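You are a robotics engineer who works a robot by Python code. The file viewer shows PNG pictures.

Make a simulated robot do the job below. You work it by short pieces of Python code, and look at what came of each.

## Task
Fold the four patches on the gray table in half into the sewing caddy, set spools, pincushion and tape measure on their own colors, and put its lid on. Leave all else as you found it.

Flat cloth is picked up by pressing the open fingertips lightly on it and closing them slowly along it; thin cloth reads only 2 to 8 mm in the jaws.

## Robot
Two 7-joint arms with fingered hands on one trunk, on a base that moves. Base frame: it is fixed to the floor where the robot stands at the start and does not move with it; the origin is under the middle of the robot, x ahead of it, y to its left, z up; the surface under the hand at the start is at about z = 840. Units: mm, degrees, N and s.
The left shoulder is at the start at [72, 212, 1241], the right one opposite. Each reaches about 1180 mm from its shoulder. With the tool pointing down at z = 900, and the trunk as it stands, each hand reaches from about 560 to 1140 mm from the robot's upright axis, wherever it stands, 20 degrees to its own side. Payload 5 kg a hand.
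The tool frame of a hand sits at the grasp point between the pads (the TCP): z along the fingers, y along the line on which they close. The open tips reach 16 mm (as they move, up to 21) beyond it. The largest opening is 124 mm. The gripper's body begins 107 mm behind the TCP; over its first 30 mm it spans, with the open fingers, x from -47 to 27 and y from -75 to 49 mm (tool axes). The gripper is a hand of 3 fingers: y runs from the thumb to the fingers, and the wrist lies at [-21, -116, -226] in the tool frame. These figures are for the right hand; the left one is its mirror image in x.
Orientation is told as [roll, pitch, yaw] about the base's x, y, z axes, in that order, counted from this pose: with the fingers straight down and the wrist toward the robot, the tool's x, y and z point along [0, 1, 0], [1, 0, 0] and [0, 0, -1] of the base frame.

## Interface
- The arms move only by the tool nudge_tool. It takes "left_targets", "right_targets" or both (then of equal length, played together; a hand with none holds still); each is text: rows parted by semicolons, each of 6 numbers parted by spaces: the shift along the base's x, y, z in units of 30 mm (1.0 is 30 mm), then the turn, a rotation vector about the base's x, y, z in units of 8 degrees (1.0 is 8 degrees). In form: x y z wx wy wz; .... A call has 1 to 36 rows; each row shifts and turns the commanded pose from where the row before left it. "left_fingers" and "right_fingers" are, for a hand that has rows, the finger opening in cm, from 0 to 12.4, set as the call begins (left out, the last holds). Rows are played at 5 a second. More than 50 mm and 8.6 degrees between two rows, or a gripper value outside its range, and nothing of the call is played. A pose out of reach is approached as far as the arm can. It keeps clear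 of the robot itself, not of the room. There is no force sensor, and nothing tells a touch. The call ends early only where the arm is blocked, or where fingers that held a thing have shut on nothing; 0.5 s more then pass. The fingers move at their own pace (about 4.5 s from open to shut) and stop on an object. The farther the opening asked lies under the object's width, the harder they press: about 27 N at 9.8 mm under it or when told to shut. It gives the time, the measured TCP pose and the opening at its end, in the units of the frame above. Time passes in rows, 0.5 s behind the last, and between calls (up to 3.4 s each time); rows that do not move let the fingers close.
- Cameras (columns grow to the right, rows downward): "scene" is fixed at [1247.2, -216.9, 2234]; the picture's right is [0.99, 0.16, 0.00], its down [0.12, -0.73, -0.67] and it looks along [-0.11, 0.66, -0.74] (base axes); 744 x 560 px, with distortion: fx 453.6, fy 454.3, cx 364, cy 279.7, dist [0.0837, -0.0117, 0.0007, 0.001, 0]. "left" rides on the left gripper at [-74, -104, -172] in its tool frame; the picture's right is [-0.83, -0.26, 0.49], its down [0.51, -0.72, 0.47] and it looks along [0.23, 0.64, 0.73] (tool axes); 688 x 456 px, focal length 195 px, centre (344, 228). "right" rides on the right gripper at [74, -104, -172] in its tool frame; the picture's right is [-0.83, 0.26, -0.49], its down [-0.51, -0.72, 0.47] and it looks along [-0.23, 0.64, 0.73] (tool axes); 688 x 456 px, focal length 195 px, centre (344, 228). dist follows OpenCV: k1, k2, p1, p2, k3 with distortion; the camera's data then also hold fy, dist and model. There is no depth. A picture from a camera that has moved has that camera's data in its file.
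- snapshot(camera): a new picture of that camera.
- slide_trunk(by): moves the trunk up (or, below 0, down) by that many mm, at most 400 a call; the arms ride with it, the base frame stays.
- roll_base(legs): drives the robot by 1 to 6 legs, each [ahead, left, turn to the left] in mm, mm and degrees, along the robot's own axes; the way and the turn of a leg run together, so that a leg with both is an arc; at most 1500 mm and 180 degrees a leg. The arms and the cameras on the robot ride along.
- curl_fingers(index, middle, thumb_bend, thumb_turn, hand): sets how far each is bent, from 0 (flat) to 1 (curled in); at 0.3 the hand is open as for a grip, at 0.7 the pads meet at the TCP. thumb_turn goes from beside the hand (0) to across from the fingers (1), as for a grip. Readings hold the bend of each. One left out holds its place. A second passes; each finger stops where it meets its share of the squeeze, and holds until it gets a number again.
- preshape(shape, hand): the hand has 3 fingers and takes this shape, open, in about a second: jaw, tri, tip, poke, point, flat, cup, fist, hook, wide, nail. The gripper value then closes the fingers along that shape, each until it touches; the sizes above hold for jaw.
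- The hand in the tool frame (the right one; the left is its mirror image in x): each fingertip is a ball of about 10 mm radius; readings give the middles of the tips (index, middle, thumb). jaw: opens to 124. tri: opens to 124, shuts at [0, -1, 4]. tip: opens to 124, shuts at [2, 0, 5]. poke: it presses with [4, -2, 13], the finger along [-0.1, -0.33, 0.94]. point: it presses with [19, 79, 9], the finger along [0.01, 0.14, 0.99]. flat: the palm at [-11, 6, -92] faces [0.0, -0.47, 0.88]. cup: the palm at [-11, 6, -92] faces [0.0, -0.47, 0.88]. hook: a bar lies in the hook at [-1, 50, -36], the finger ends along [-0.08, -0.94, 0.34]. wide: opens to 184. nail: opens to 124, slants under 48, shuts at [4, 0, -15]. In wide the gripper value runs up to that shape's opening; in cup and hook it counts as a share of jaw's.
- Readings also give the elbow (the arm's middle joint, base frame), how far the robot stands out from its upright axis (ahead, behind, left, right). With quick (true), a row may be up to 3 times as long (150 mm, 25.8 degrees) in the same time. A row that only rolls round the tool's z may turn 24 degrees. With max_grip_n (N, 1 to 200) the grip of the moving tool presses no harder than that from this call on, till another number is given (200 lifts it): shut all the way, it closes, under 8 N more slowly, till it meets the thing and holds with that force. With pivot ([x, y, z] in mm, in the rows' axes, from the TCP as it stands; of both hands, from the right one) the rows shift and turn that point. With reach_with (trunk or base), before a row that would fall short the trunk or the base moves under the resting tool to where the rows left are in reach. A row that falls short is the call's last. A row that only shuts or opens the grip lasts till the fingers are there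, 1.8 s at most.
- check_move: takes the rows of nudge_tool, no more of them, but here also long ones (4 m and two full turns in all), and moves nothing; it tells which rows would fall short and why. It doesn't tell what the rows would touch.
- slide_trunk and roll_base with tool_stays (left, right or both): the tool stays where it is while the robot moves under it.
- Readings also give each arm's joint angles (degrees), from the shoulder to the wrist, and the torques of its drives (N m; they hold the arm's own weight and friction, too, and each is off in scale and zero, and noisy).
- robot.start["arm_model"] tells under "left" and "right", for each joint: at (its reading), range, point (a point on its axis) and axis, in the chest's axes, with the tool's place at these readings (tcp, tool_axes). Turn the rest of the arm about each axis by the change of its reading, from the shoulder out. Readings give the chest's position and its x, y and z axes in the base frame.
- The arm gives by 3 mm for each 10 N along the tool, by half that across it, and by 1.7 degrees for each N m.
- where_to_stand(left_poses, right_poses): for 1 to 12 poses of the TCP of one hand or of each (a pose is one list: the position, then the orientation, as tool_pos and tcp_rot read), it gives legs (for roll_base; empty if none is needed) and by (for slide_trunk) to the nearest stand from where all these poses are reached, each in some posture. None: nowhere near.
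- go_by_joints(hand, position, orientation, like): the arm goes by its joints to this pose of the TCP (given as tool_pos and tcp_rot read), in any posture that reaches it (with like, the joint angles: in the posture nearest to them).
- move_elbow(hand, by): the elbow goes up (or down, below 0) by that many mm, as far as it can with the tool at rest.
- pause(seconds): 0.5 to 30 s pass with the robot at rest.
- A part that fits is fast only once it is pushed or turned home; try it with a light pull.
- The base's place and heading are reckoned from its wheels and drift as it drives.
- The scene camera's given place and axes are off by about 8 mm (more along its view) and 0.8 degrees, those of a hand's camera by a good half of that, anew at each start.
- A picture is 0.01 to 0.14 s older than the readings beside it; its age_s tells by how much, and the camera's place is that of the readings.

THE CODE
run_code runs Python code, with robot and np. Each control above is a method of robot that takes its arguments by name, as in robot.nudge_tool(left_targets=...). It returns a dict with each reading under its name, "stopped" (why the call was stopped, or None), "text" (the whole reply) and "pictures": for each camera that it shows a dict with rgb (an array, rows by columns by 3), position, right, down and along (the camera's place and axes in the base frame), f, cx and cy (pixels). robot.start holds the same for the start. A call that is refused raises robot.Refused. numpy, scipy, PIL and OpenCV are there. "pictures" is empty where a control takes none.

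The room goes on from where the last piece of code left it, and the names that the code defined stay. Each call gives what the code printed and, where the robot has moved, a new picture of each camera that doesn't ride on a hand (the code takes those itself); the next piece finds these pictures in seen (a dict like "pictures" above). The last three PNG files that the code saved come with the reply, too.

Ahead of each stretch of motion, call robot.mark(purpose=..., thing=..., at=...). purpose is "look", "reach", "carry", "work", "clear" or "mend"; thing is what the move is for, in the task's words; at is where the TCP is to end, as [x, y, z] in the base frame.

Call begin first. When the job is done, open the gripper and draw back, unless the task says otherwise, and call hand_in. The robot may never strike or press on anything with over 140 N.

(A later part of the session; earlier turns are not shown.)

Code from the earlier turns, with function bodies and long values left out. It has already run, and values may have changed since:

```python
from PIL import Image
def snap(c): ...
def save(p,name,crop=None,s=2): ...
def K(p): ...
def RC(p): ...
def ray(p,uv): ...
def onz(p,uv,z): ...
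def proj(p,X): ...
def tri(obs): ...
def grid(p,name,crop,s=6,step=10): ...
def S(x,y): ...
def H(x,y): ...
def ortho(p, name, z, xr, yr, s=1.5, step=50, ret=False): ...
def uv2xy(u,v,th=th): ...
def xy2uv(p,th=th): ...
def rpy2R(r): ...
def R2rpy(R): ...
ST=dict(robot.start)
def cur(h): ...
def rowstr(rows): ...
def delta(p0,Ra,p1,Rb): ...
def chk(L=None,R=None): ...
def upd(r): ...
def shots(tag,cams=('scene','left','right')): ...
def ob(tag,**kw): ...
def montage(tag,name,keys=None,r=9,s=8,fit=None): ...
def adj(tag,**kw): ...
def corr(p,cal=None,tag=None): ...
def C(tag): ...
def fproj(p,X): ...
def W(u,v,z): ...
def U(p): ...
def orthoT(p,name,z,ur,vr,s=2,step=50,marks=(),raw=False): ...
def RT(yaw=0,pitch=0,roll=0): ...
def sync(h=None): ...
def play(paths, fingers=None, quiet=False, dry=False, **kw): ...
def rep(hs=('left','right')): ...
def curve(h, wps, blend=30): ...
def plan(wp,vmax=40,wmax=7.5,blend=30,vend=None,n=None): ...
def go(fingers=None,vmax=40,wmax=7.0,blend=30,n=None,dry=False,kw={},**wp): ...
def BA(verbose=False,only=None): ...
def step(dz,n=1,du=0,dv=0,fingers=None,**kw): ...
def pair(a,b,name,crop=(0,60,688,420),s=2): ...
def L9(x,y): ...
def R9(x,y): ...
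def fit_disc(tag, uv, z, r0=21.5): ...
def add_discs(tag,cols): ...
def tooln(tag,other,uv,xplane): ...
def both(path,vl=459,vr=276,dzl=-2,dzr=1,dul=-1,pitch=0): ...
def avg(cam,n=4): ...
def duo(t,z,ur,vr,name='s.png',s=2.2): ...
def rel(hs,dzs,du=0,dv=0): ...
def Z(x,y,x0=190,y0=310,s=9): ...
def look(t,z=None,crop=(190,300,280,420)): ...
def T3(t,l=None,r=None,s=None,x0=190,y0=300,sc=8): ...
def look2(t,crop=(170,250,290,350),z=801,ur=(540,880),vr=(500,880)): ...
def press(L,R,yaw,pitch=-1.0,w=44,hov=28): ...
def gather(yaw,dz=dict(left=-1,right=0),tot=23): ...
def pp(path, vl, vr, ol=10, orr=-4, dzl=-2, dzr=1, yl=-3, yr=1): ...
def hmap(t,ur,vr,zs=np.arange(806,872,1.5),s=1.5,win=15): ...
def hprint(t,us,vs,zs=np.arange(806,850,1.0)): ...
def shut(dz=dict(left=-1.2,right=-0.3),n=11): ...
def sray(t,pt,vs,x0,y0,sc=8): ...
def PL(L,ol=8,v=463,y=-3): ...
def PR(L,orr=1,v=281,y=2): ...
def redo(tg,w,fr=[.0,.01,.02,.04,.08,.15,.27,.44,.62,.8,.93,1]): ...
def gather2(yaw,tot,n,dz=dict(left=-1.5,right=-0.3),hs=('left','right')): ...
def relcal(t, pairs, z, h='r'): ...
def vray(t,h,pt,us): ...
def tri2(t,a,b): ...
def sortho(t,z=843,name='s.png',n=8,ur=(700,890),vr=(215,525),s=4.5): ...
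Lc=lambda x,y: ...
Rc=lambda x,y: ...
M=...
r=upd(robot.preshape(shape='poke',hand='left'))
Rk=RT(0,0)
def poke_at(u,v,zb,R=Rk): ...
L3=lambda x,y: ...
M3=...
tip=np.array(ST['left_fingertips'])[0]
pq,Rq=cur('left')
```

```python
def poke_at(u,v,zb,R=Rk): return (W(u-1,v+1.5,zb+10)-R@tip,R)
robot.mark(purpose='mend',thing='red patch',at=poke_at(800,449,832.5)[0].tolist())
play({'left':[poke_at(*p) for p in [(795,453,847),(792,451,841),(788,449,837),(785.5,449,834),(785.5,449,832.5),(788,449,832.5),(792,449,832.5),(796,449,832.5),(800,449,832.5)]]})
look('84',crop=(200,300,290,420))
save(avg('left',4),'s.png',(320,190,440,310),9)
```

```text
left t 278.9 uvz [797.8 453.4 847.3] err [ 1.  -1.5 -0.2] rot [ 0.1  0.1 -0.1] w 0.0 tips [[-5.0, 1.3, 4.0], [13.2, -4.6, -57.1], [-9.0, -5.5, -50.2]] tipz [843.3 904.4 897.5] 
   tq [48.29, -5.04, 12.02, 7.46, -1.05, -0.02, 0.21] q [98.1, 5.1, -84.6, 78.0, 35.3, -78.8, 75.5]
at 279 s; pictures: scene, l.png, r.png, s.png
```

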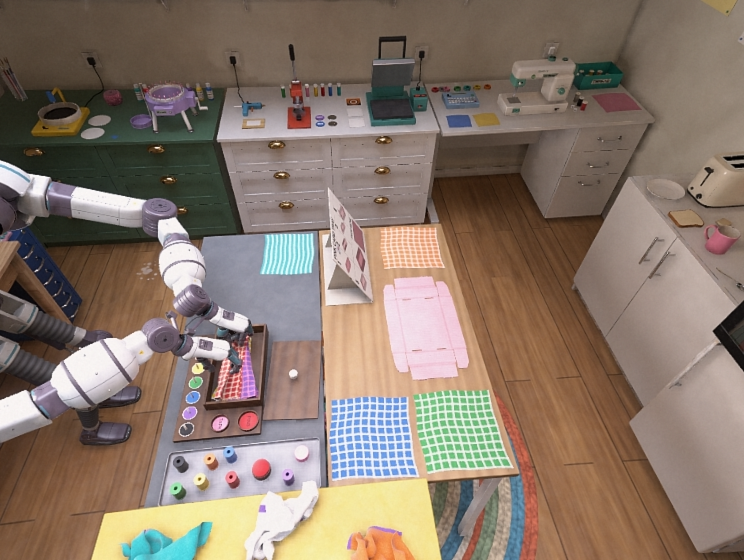

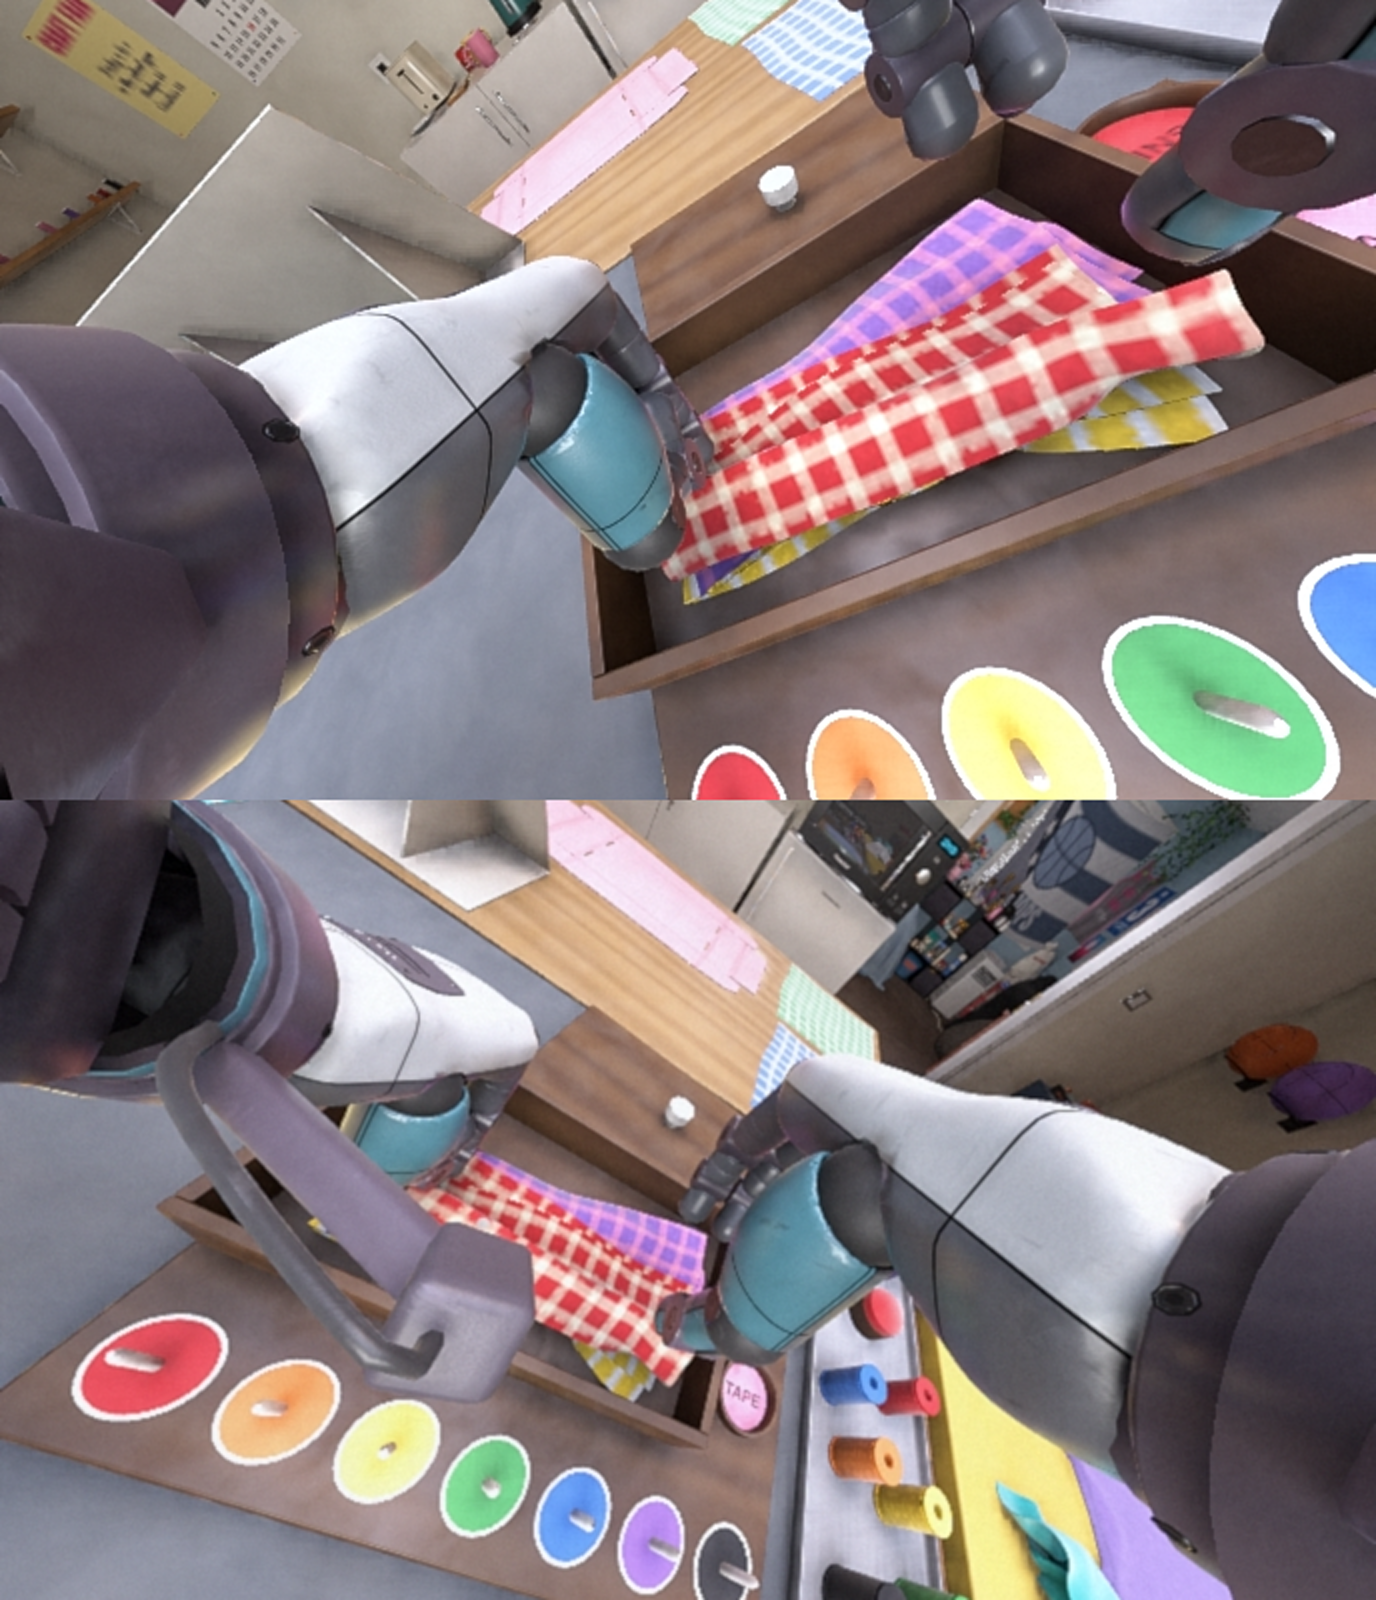

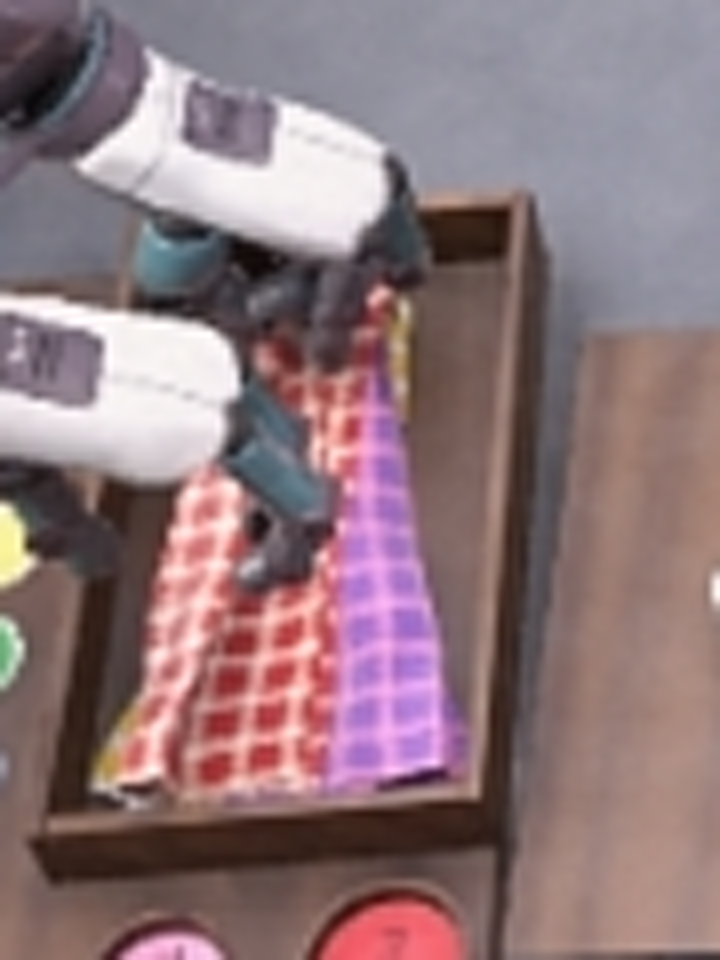

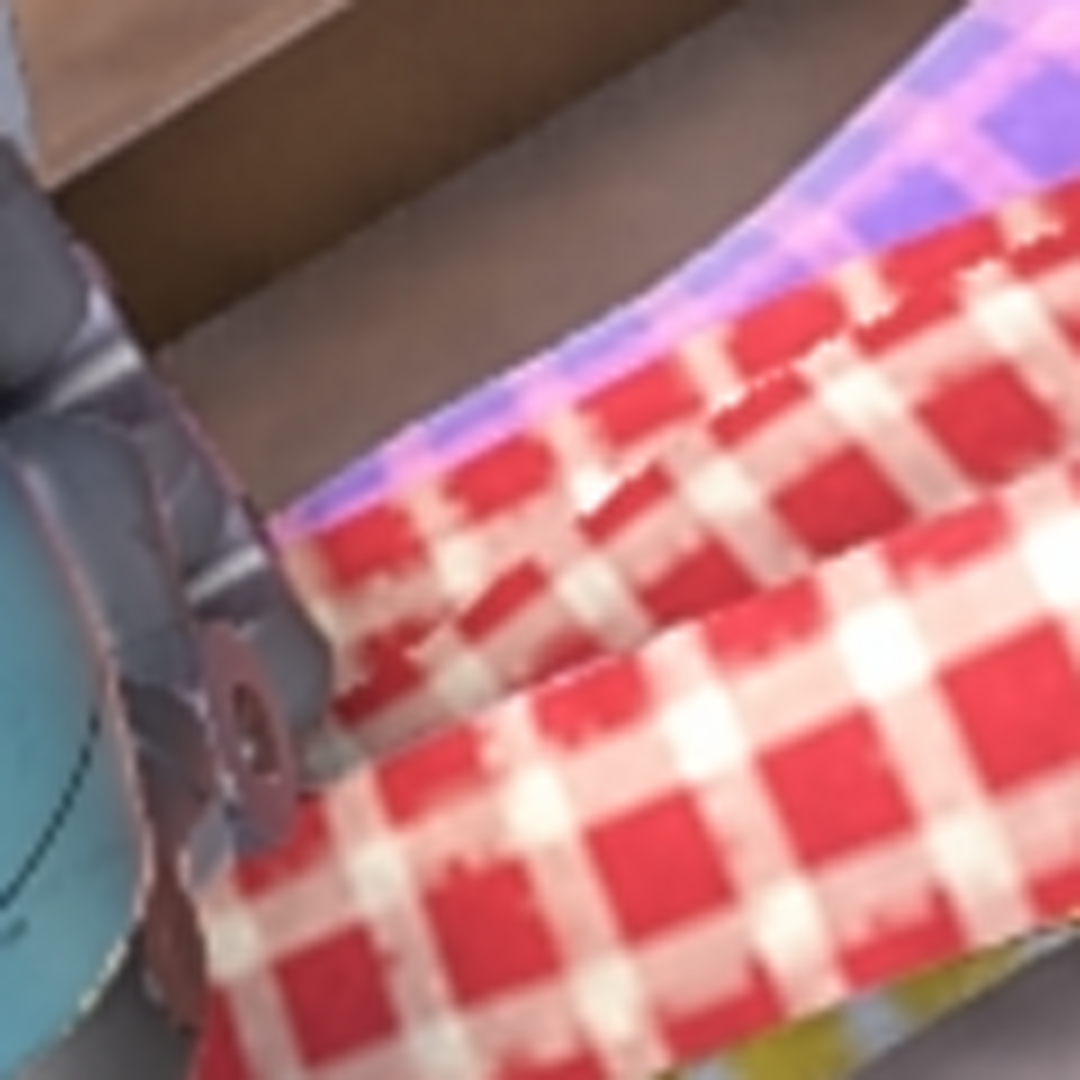

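```python
L4=lambda x,y:Z(x,y,320,190,9)
M4=dict(N1c4=(462,570),F1c3=(330,760),F1c4=(462,682),F1c5=(595,590),F1c6=(720,487),A3=(380,875),A4=(535,808),A5=(703,735))
for k,b in M4.items():
    X,e=tri([(C('82l'),Lc(*M[k][0])),(C('83l'),L3(*M3[k])),(C('84l'),L4(*b))])
    print(k,np.round(U(X),1),np.round(e,1).tolist())
ims=[orthoT(C(t),None,830,(730,830),(380,500),5,step=20) for t in ('82l','83l','84l')]
pq,Rq=cur('left');tp_=pq+Rq@np.array(ST['left_fingertips'])[0];print(U(tp_))
Image.fromarray(np.hstack(ims)).save('s.png')
a=avg('scene',8);save(a,'r.png',(225,328,257,356),30)
```

```text
N1c4 [804.9 423.4 831.7] [[0.2, 0.1], [-0.6, -0.8], [0.4, 0.7]]
F1c3 [786.6 446.8 838.3] [[0.2, -0.6], [-0.2, -0.3], [-0.1, 1.1]]
F1c4 [787.5 427.9 838.3] [[0.3, -0.5], [-0.4, -0.5], [0.0, 1.2]]
F1c5 [792.1 409.4 834.5] [[0.2, -0.0], [-0.3, -1.0], [0.0, 1.1]]
F1c6 [795.3 390.4 837. ] [[0.1, 0.2], [-0.2, -1.0], [0.1, 0.8]]
A3 [769.8 443.6 841.7] [[0.2, -0.4], [-0.7, 0.0], [0.4, 0.5]]
A4 [766.9 422.8 846.4] [[0.2, 0.2], [-0.8, -0.5], [0.6, 0.3]]
A5 [764.3 403.  850.3] [[0.1, 0.2], [-0.6, -0.7], [0.5, 0.4]]
[799.1 448.4 843.3]
at 279 s; pictures: s.png, r.png
```

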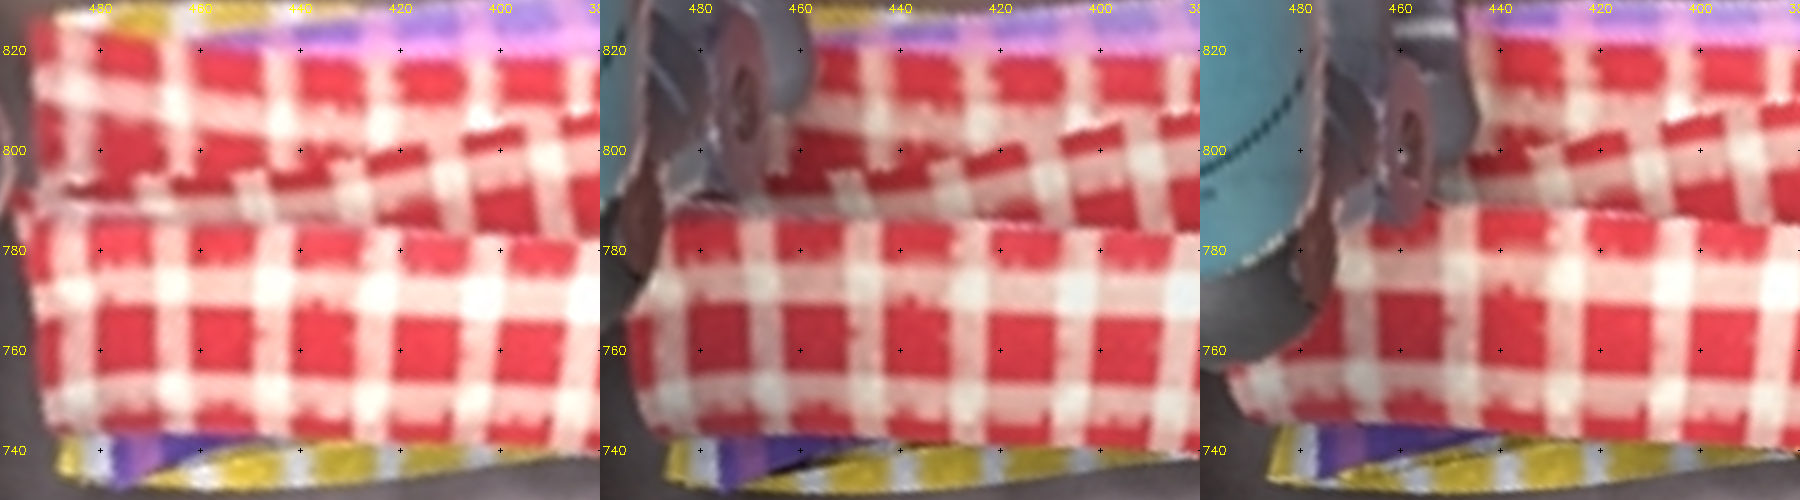

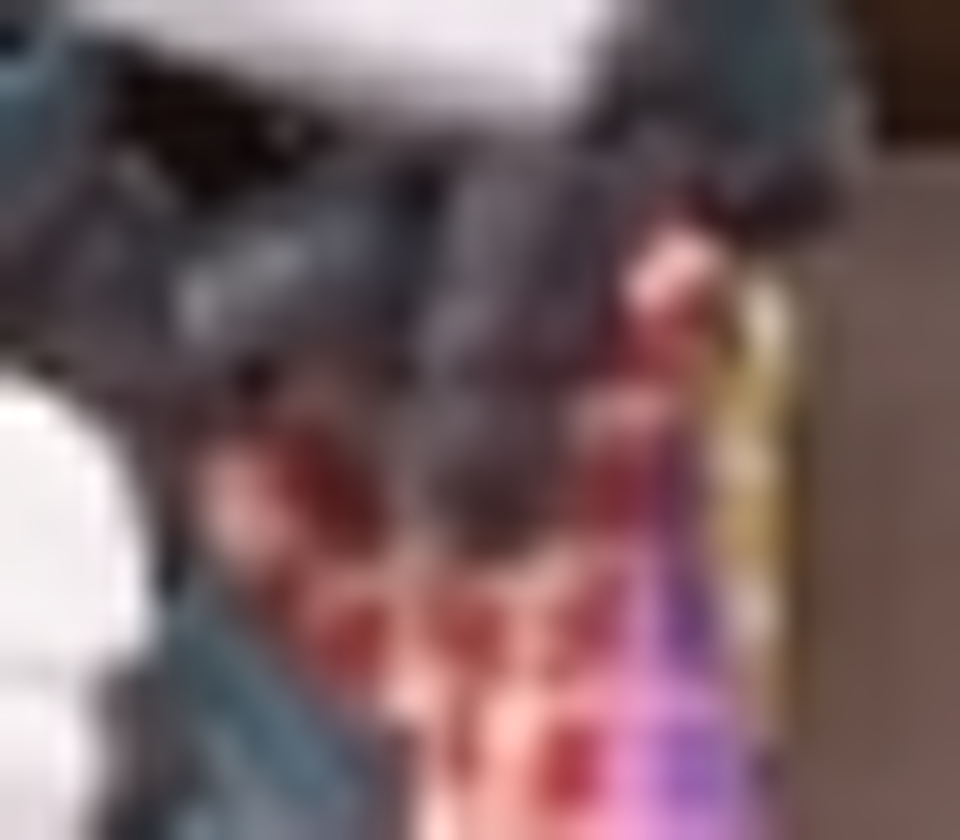

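```python
robot.mark(purpose='mend',thing='red patch',at=poke_at(800,449,827)[0].tolist())
play({'left':[poke_at(*p) for p in [(797,449,837),(791,449,837),(786,449,834),(785,449,830),(785,449,827),(788,449,827),(792,449,827),(796,449,827),(800,449,827)]]})
look('85',crop=(200,300,290,420))
ims=[orthoT(C(t),None,830,(720,840),(370,500),5,step=20) for t in ('84l','85l')]
Image.fromarray(np.hstack(ims)).save('s.png')
```

```text
left t 281.2 uvz [798.1 453.5 842.8] err [ 1.3 -1.4  0.8] rot [-0.   0.1 -0.1] w 0.0 tips [[-4.5, 2.0, 4.4], [13.2, -4.6, -57.1], [-9.0, -5.5, -50.2]] tipz [838.4 899.9 893. ] 
   tq [46.45, -4.94, 11.28, 7.82, -1.04, -0.02, 0.17] q [97.4, 5.0, -84.2, 77.7, 34.6, -78.7, 75.2]
at 281 s; pictures: scene, l.png, r.png, s.png
```

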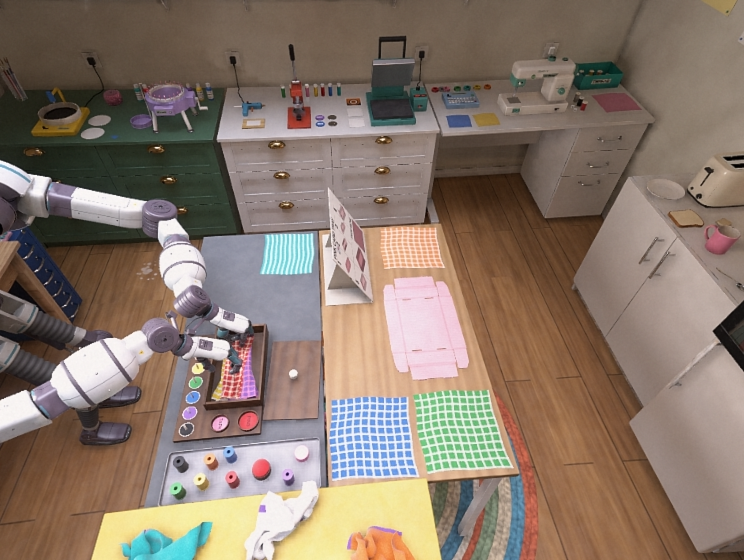

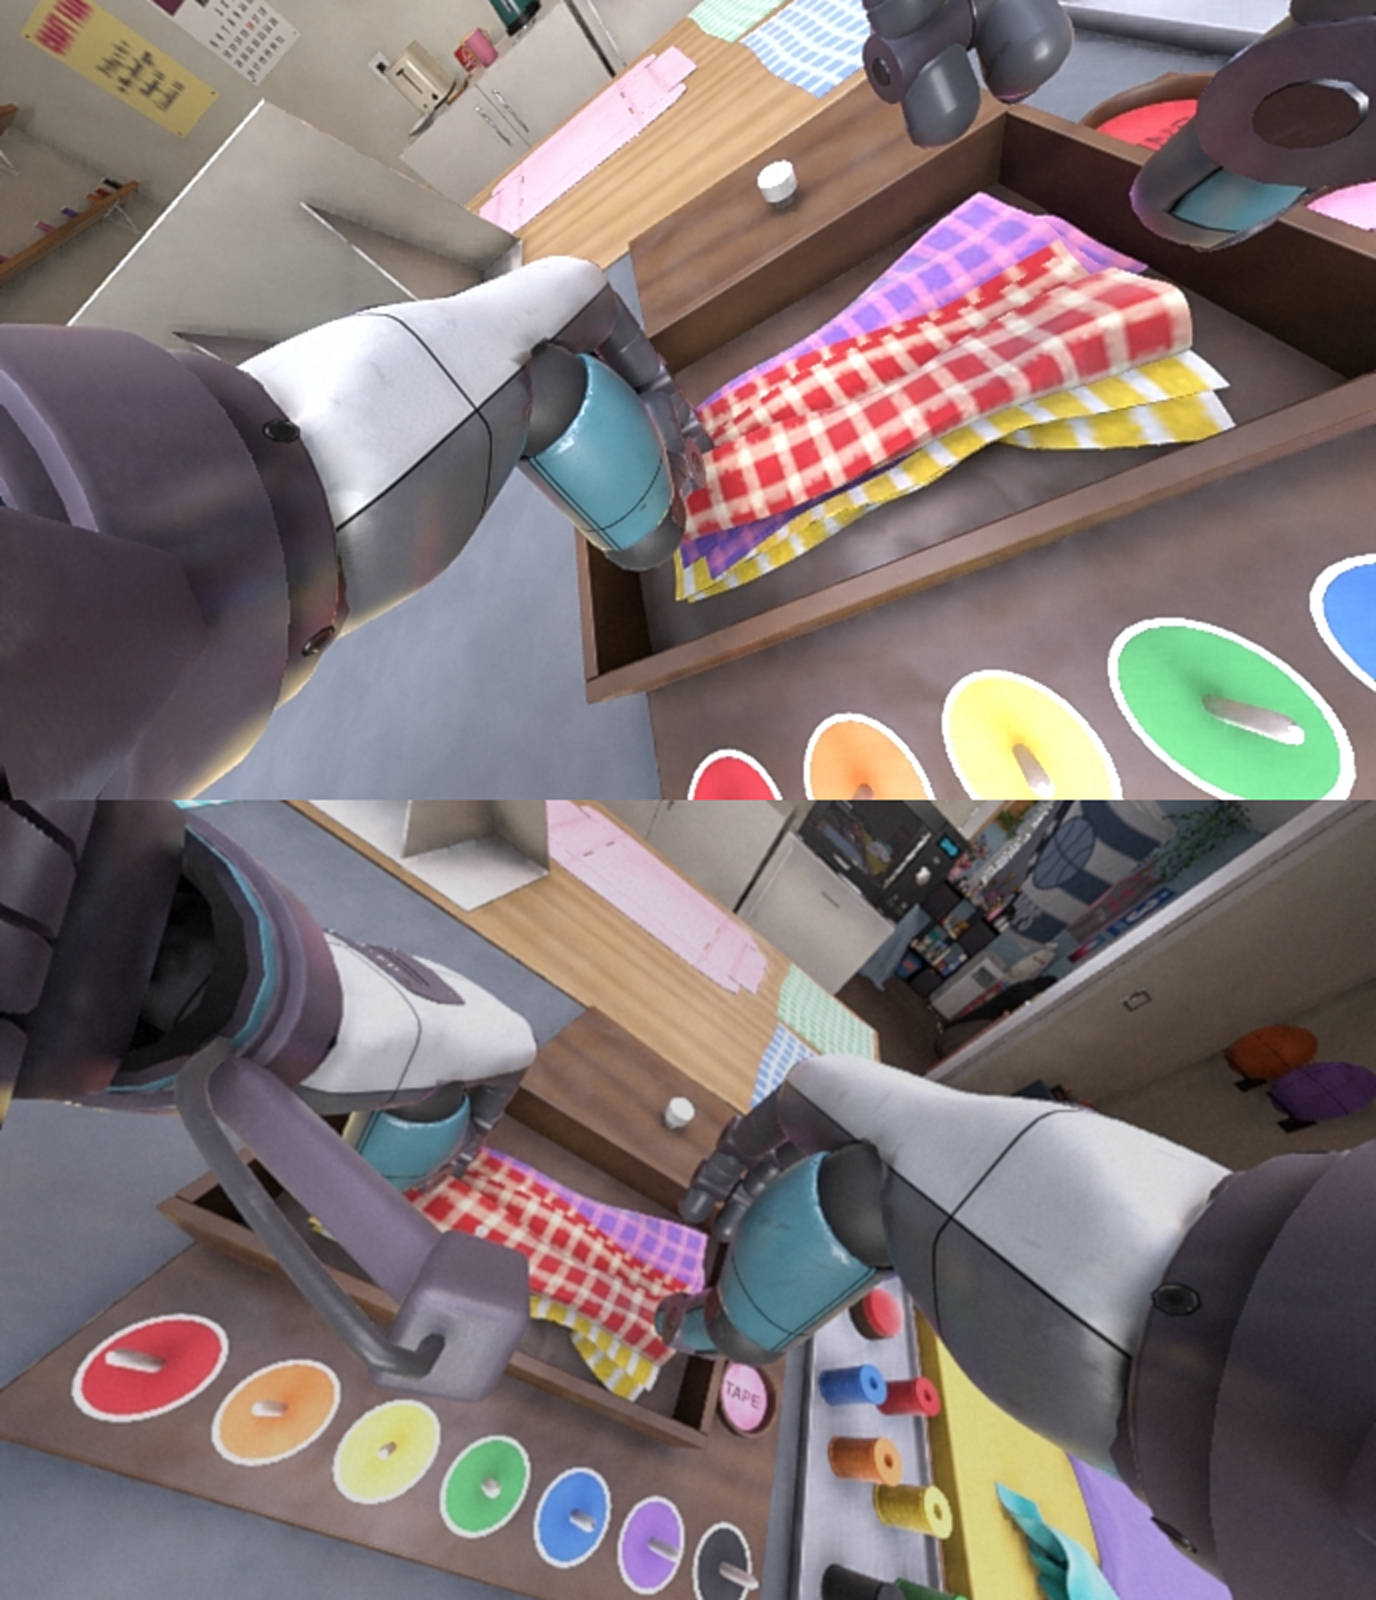

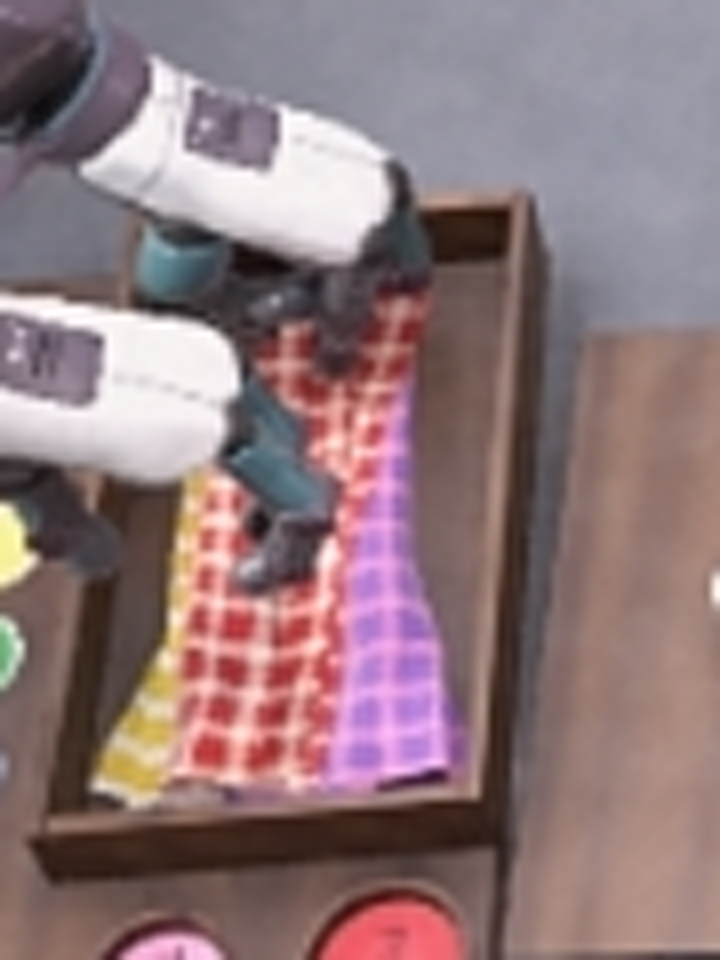

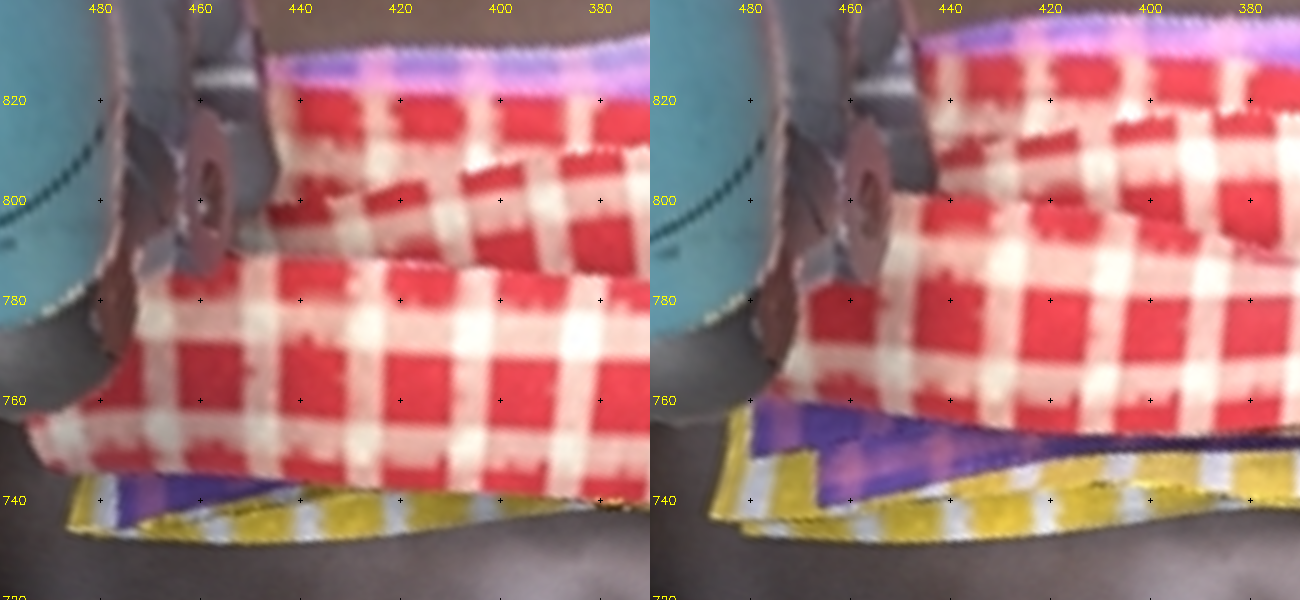

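```python
robot.mark(purpose='mend',thing='red patch',at=W(790,468,915).tolist())
play({'left':[poke_at(800,449,833),poke_at(800,450,845),poke_at(798,454,865),poke_at(795,460,887),(W(790,470,915),Rk)]})
r=upd(robot.preshape(shape='jaw',hand='left'));rep(['left'])
look('86',crop=(200,300,290,420)); duo('86',842,(690,900),(200,540),'s.png',2.2)
```

```text
left t 282.7 uvz [790.7 469.  915.3] err [ 0.7 -1.   0.3] rot [0. 0. 0.] w 0.0 tips [[-3.8, 1.4, 4.2], [13.2, -4.6, -57.1], [-9.7, -5.0, -50.7]] tipz [911.1 972.4 966. ] 
   tq [48.21, -4.84, 12.65, 6.65, -0.96, -0.09, 0.12] q [102.0, 7.7, -82.0, 83.7, 38.8, -83.8, 74.8]
left t 283.6 uvz [791.4 469.  915.6] err [ 1.4 -1.   0.6] rot [ 0.1  0.1 -0. ] w 115.8 tips [[-8.3, 66.0, 6.1], [15.1, 68.2, 4.4], [-0.1, -67.4, 2.5]] tipz [909.4 911.1 913.2] 
   tq [47.7, -4.01, 12.51, 6.54, -1.03, 0.03, 0.19] q [102.0, 7.6, -82.0, 83.6, 38.8, -83.8, 74.7]
at 284 s; pictures: scene, l.png, r.png, s.png
```

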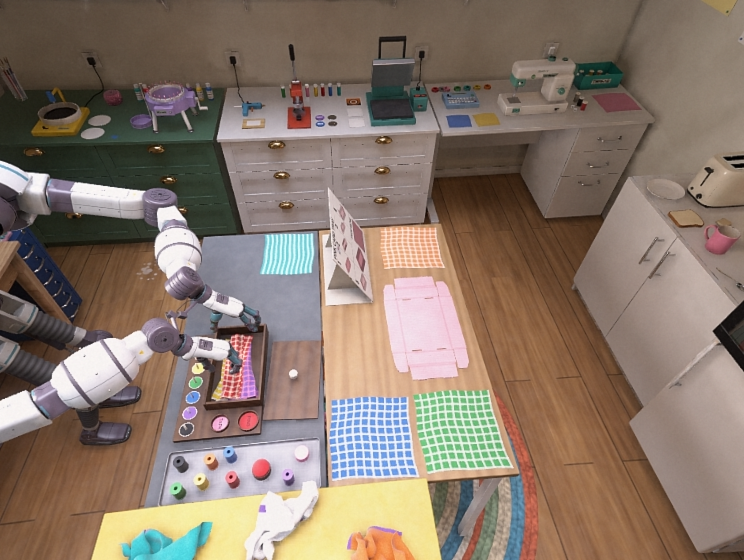

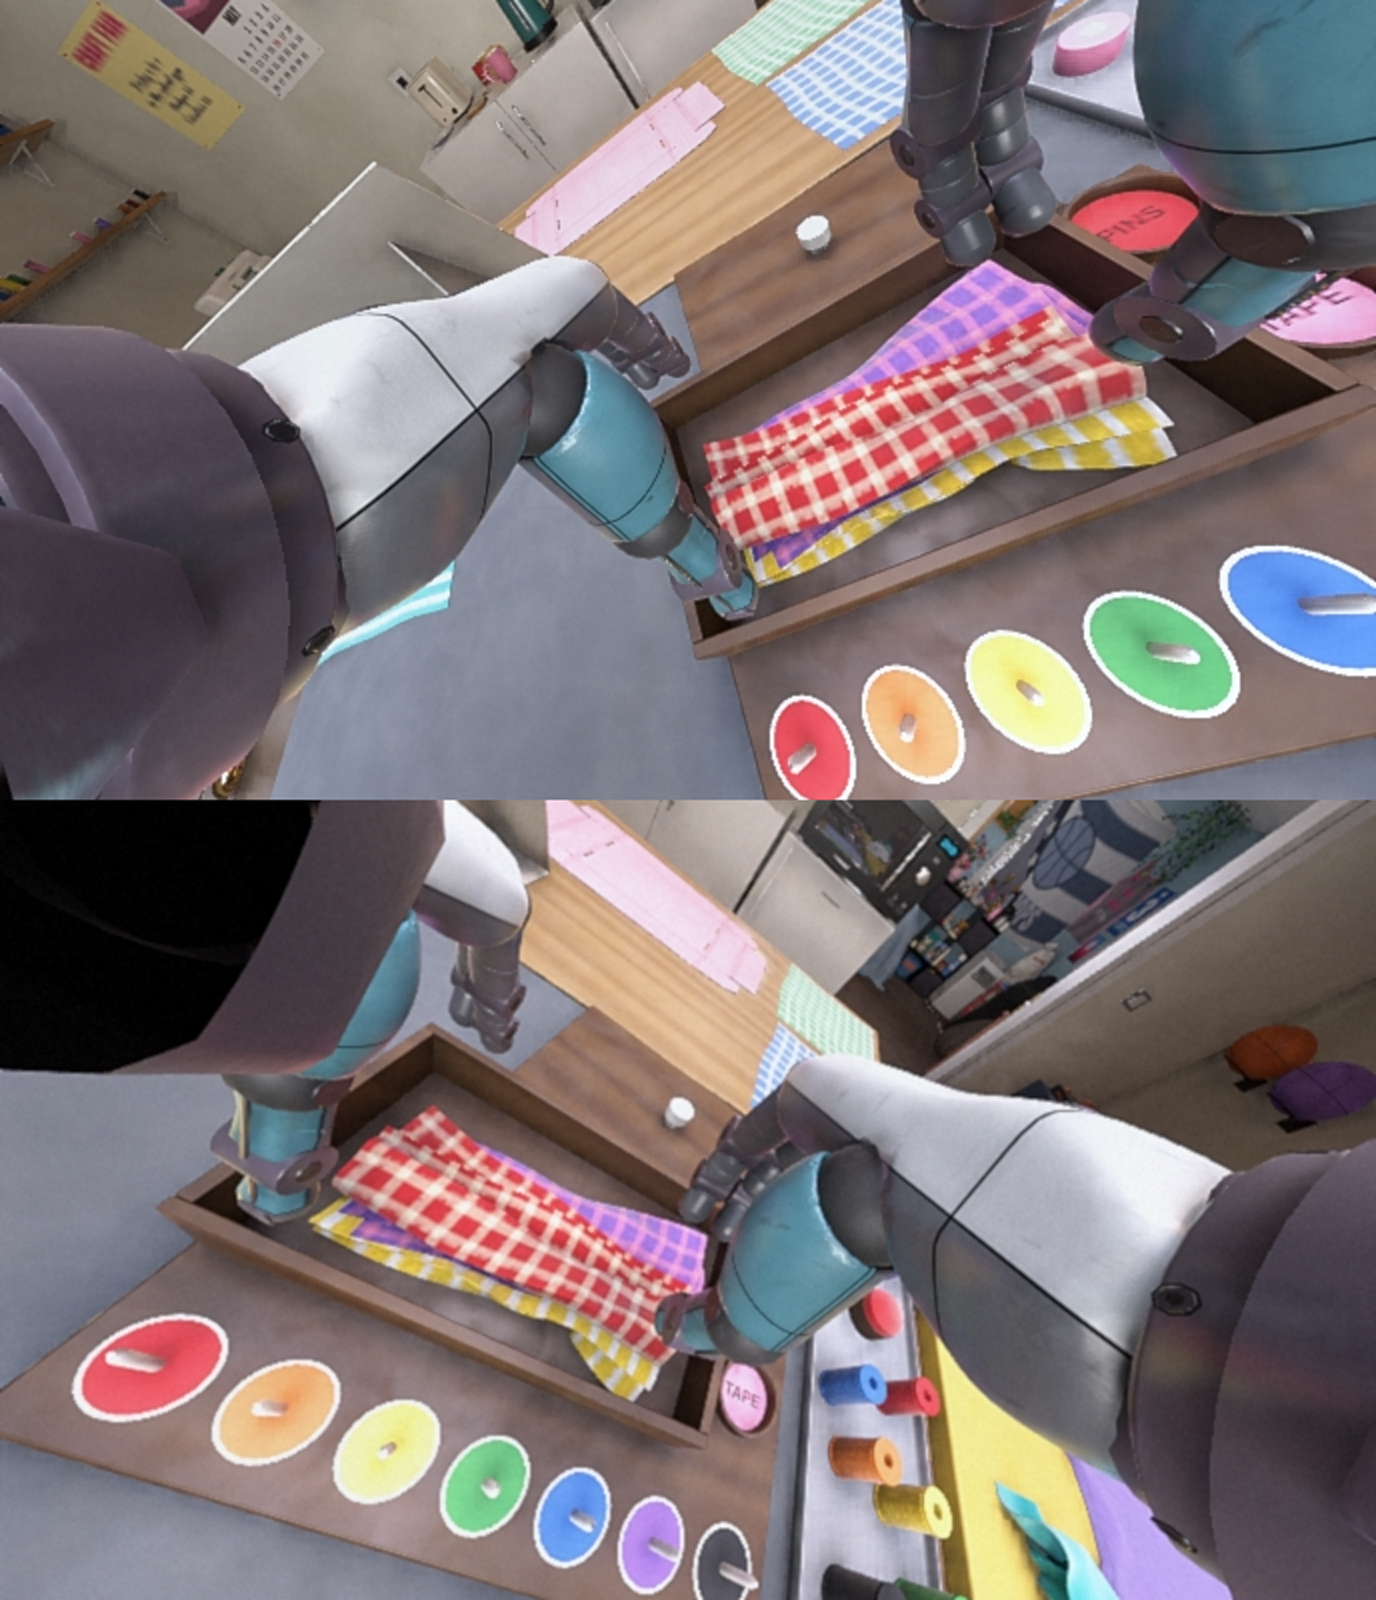

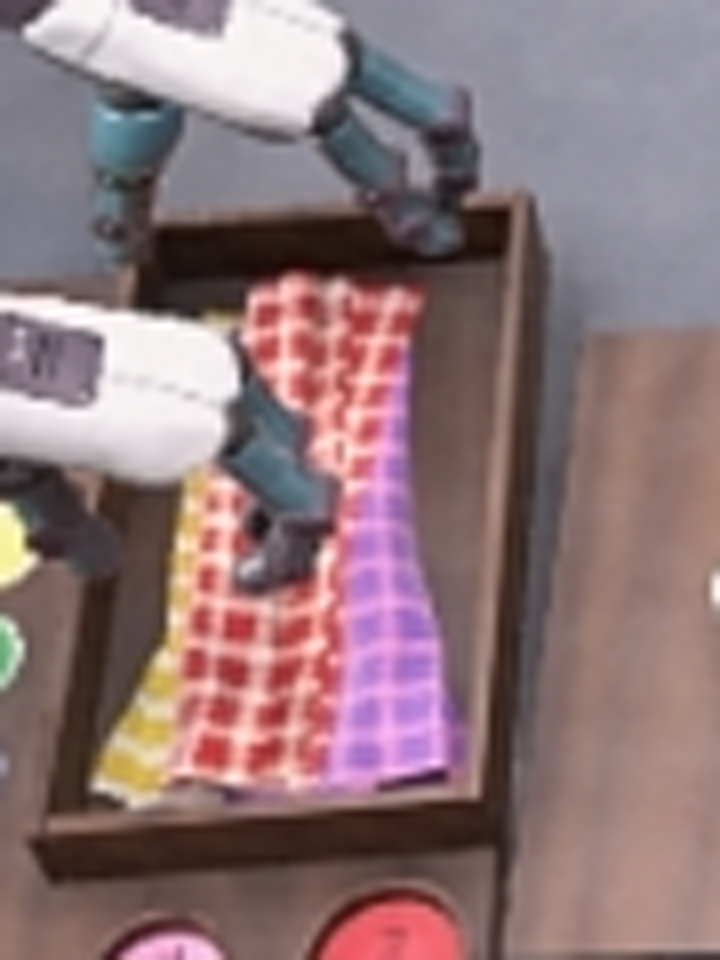

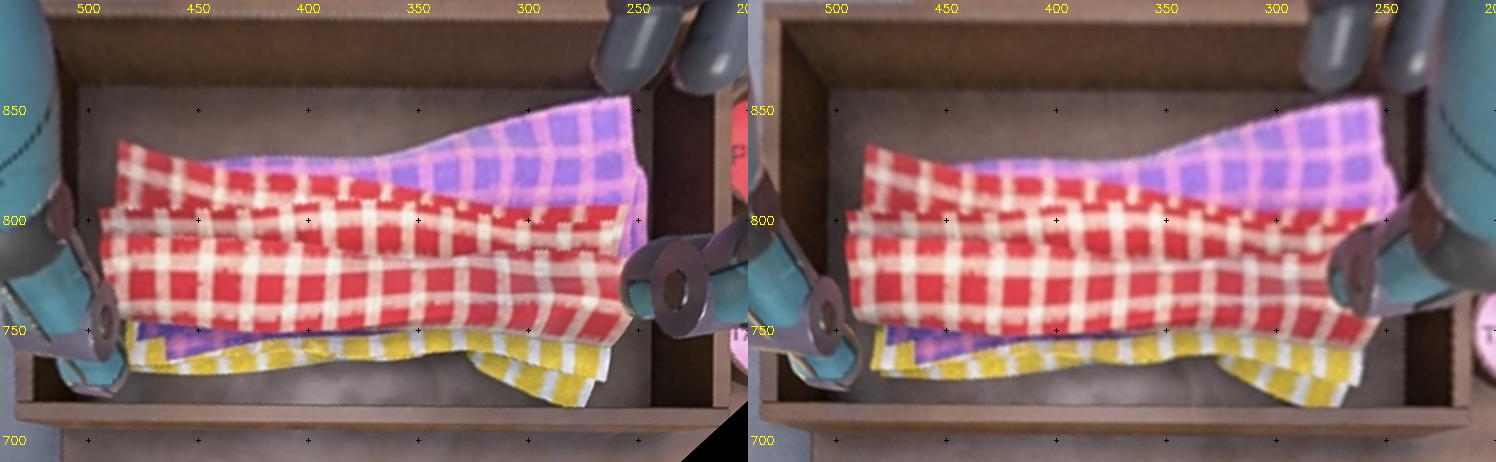

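```python
robot.mark(purpose='mend',thing='red patch',at=W(781,462,876).tolist())
pl=plan(dict(left=[(W(786,465,895),RT(-1,5)),(W(782,462,876),RT(-2,10))],right=[(W(776,287,915),RT(0,4)),(W(780,287,876),RT(1,8))]),n=16,blend=15)
print(play(pl,dry=True))
play(pl,dict(left=25,right=19))
look('87',crop=(200,300,290,420))
ims=[orthoT(C(t),None,840,(720,850),(235,505),5,step=20) for t in ('87l','87r')]
Image.fromarray(np.vstack(ims)).save('s.png')
```

```text
every row is in reach
left t 287.7 uvz [783.4 460.5 876.7] err [ 1.4 -1.5  0.7] rot [ 0.1 -0.1  0.3] w 25.2 tips [[-8.3, 22.1, 4.6], [14.9, 22.2, 4.8], [-0.2, -23.2, 3.0]] tipz [868.4 868.2 877.7] 
   tq [47.81, -4.1, 11.96, 8.03, -0.76, 0.02, 0.19] q [99.7, 5.0, -80.0, 76.2, 46.1, -83.2, 67.7]
right t 287.7 uvz [780.4 288.  875.4] err [ 0.4  1.  -0.6] rot [ 0.   0.2 -0. ] w 18.9 tips [[8.3, 19.0, 5.5], [-14.9, 18.7, 5.4], [-0.2, -19.5, 3.4]] tipz [867.3 867.4 874.8] 
   tq [35.28, 7.24, 18.08, 1.67, -0.72, 1.1, -0.01] q [96.6, 60.7, -77.0, 94.7, 62.7, -61.9, 37.4]
at 288 s; pictures: scene, l.png, r.png, s.png
```

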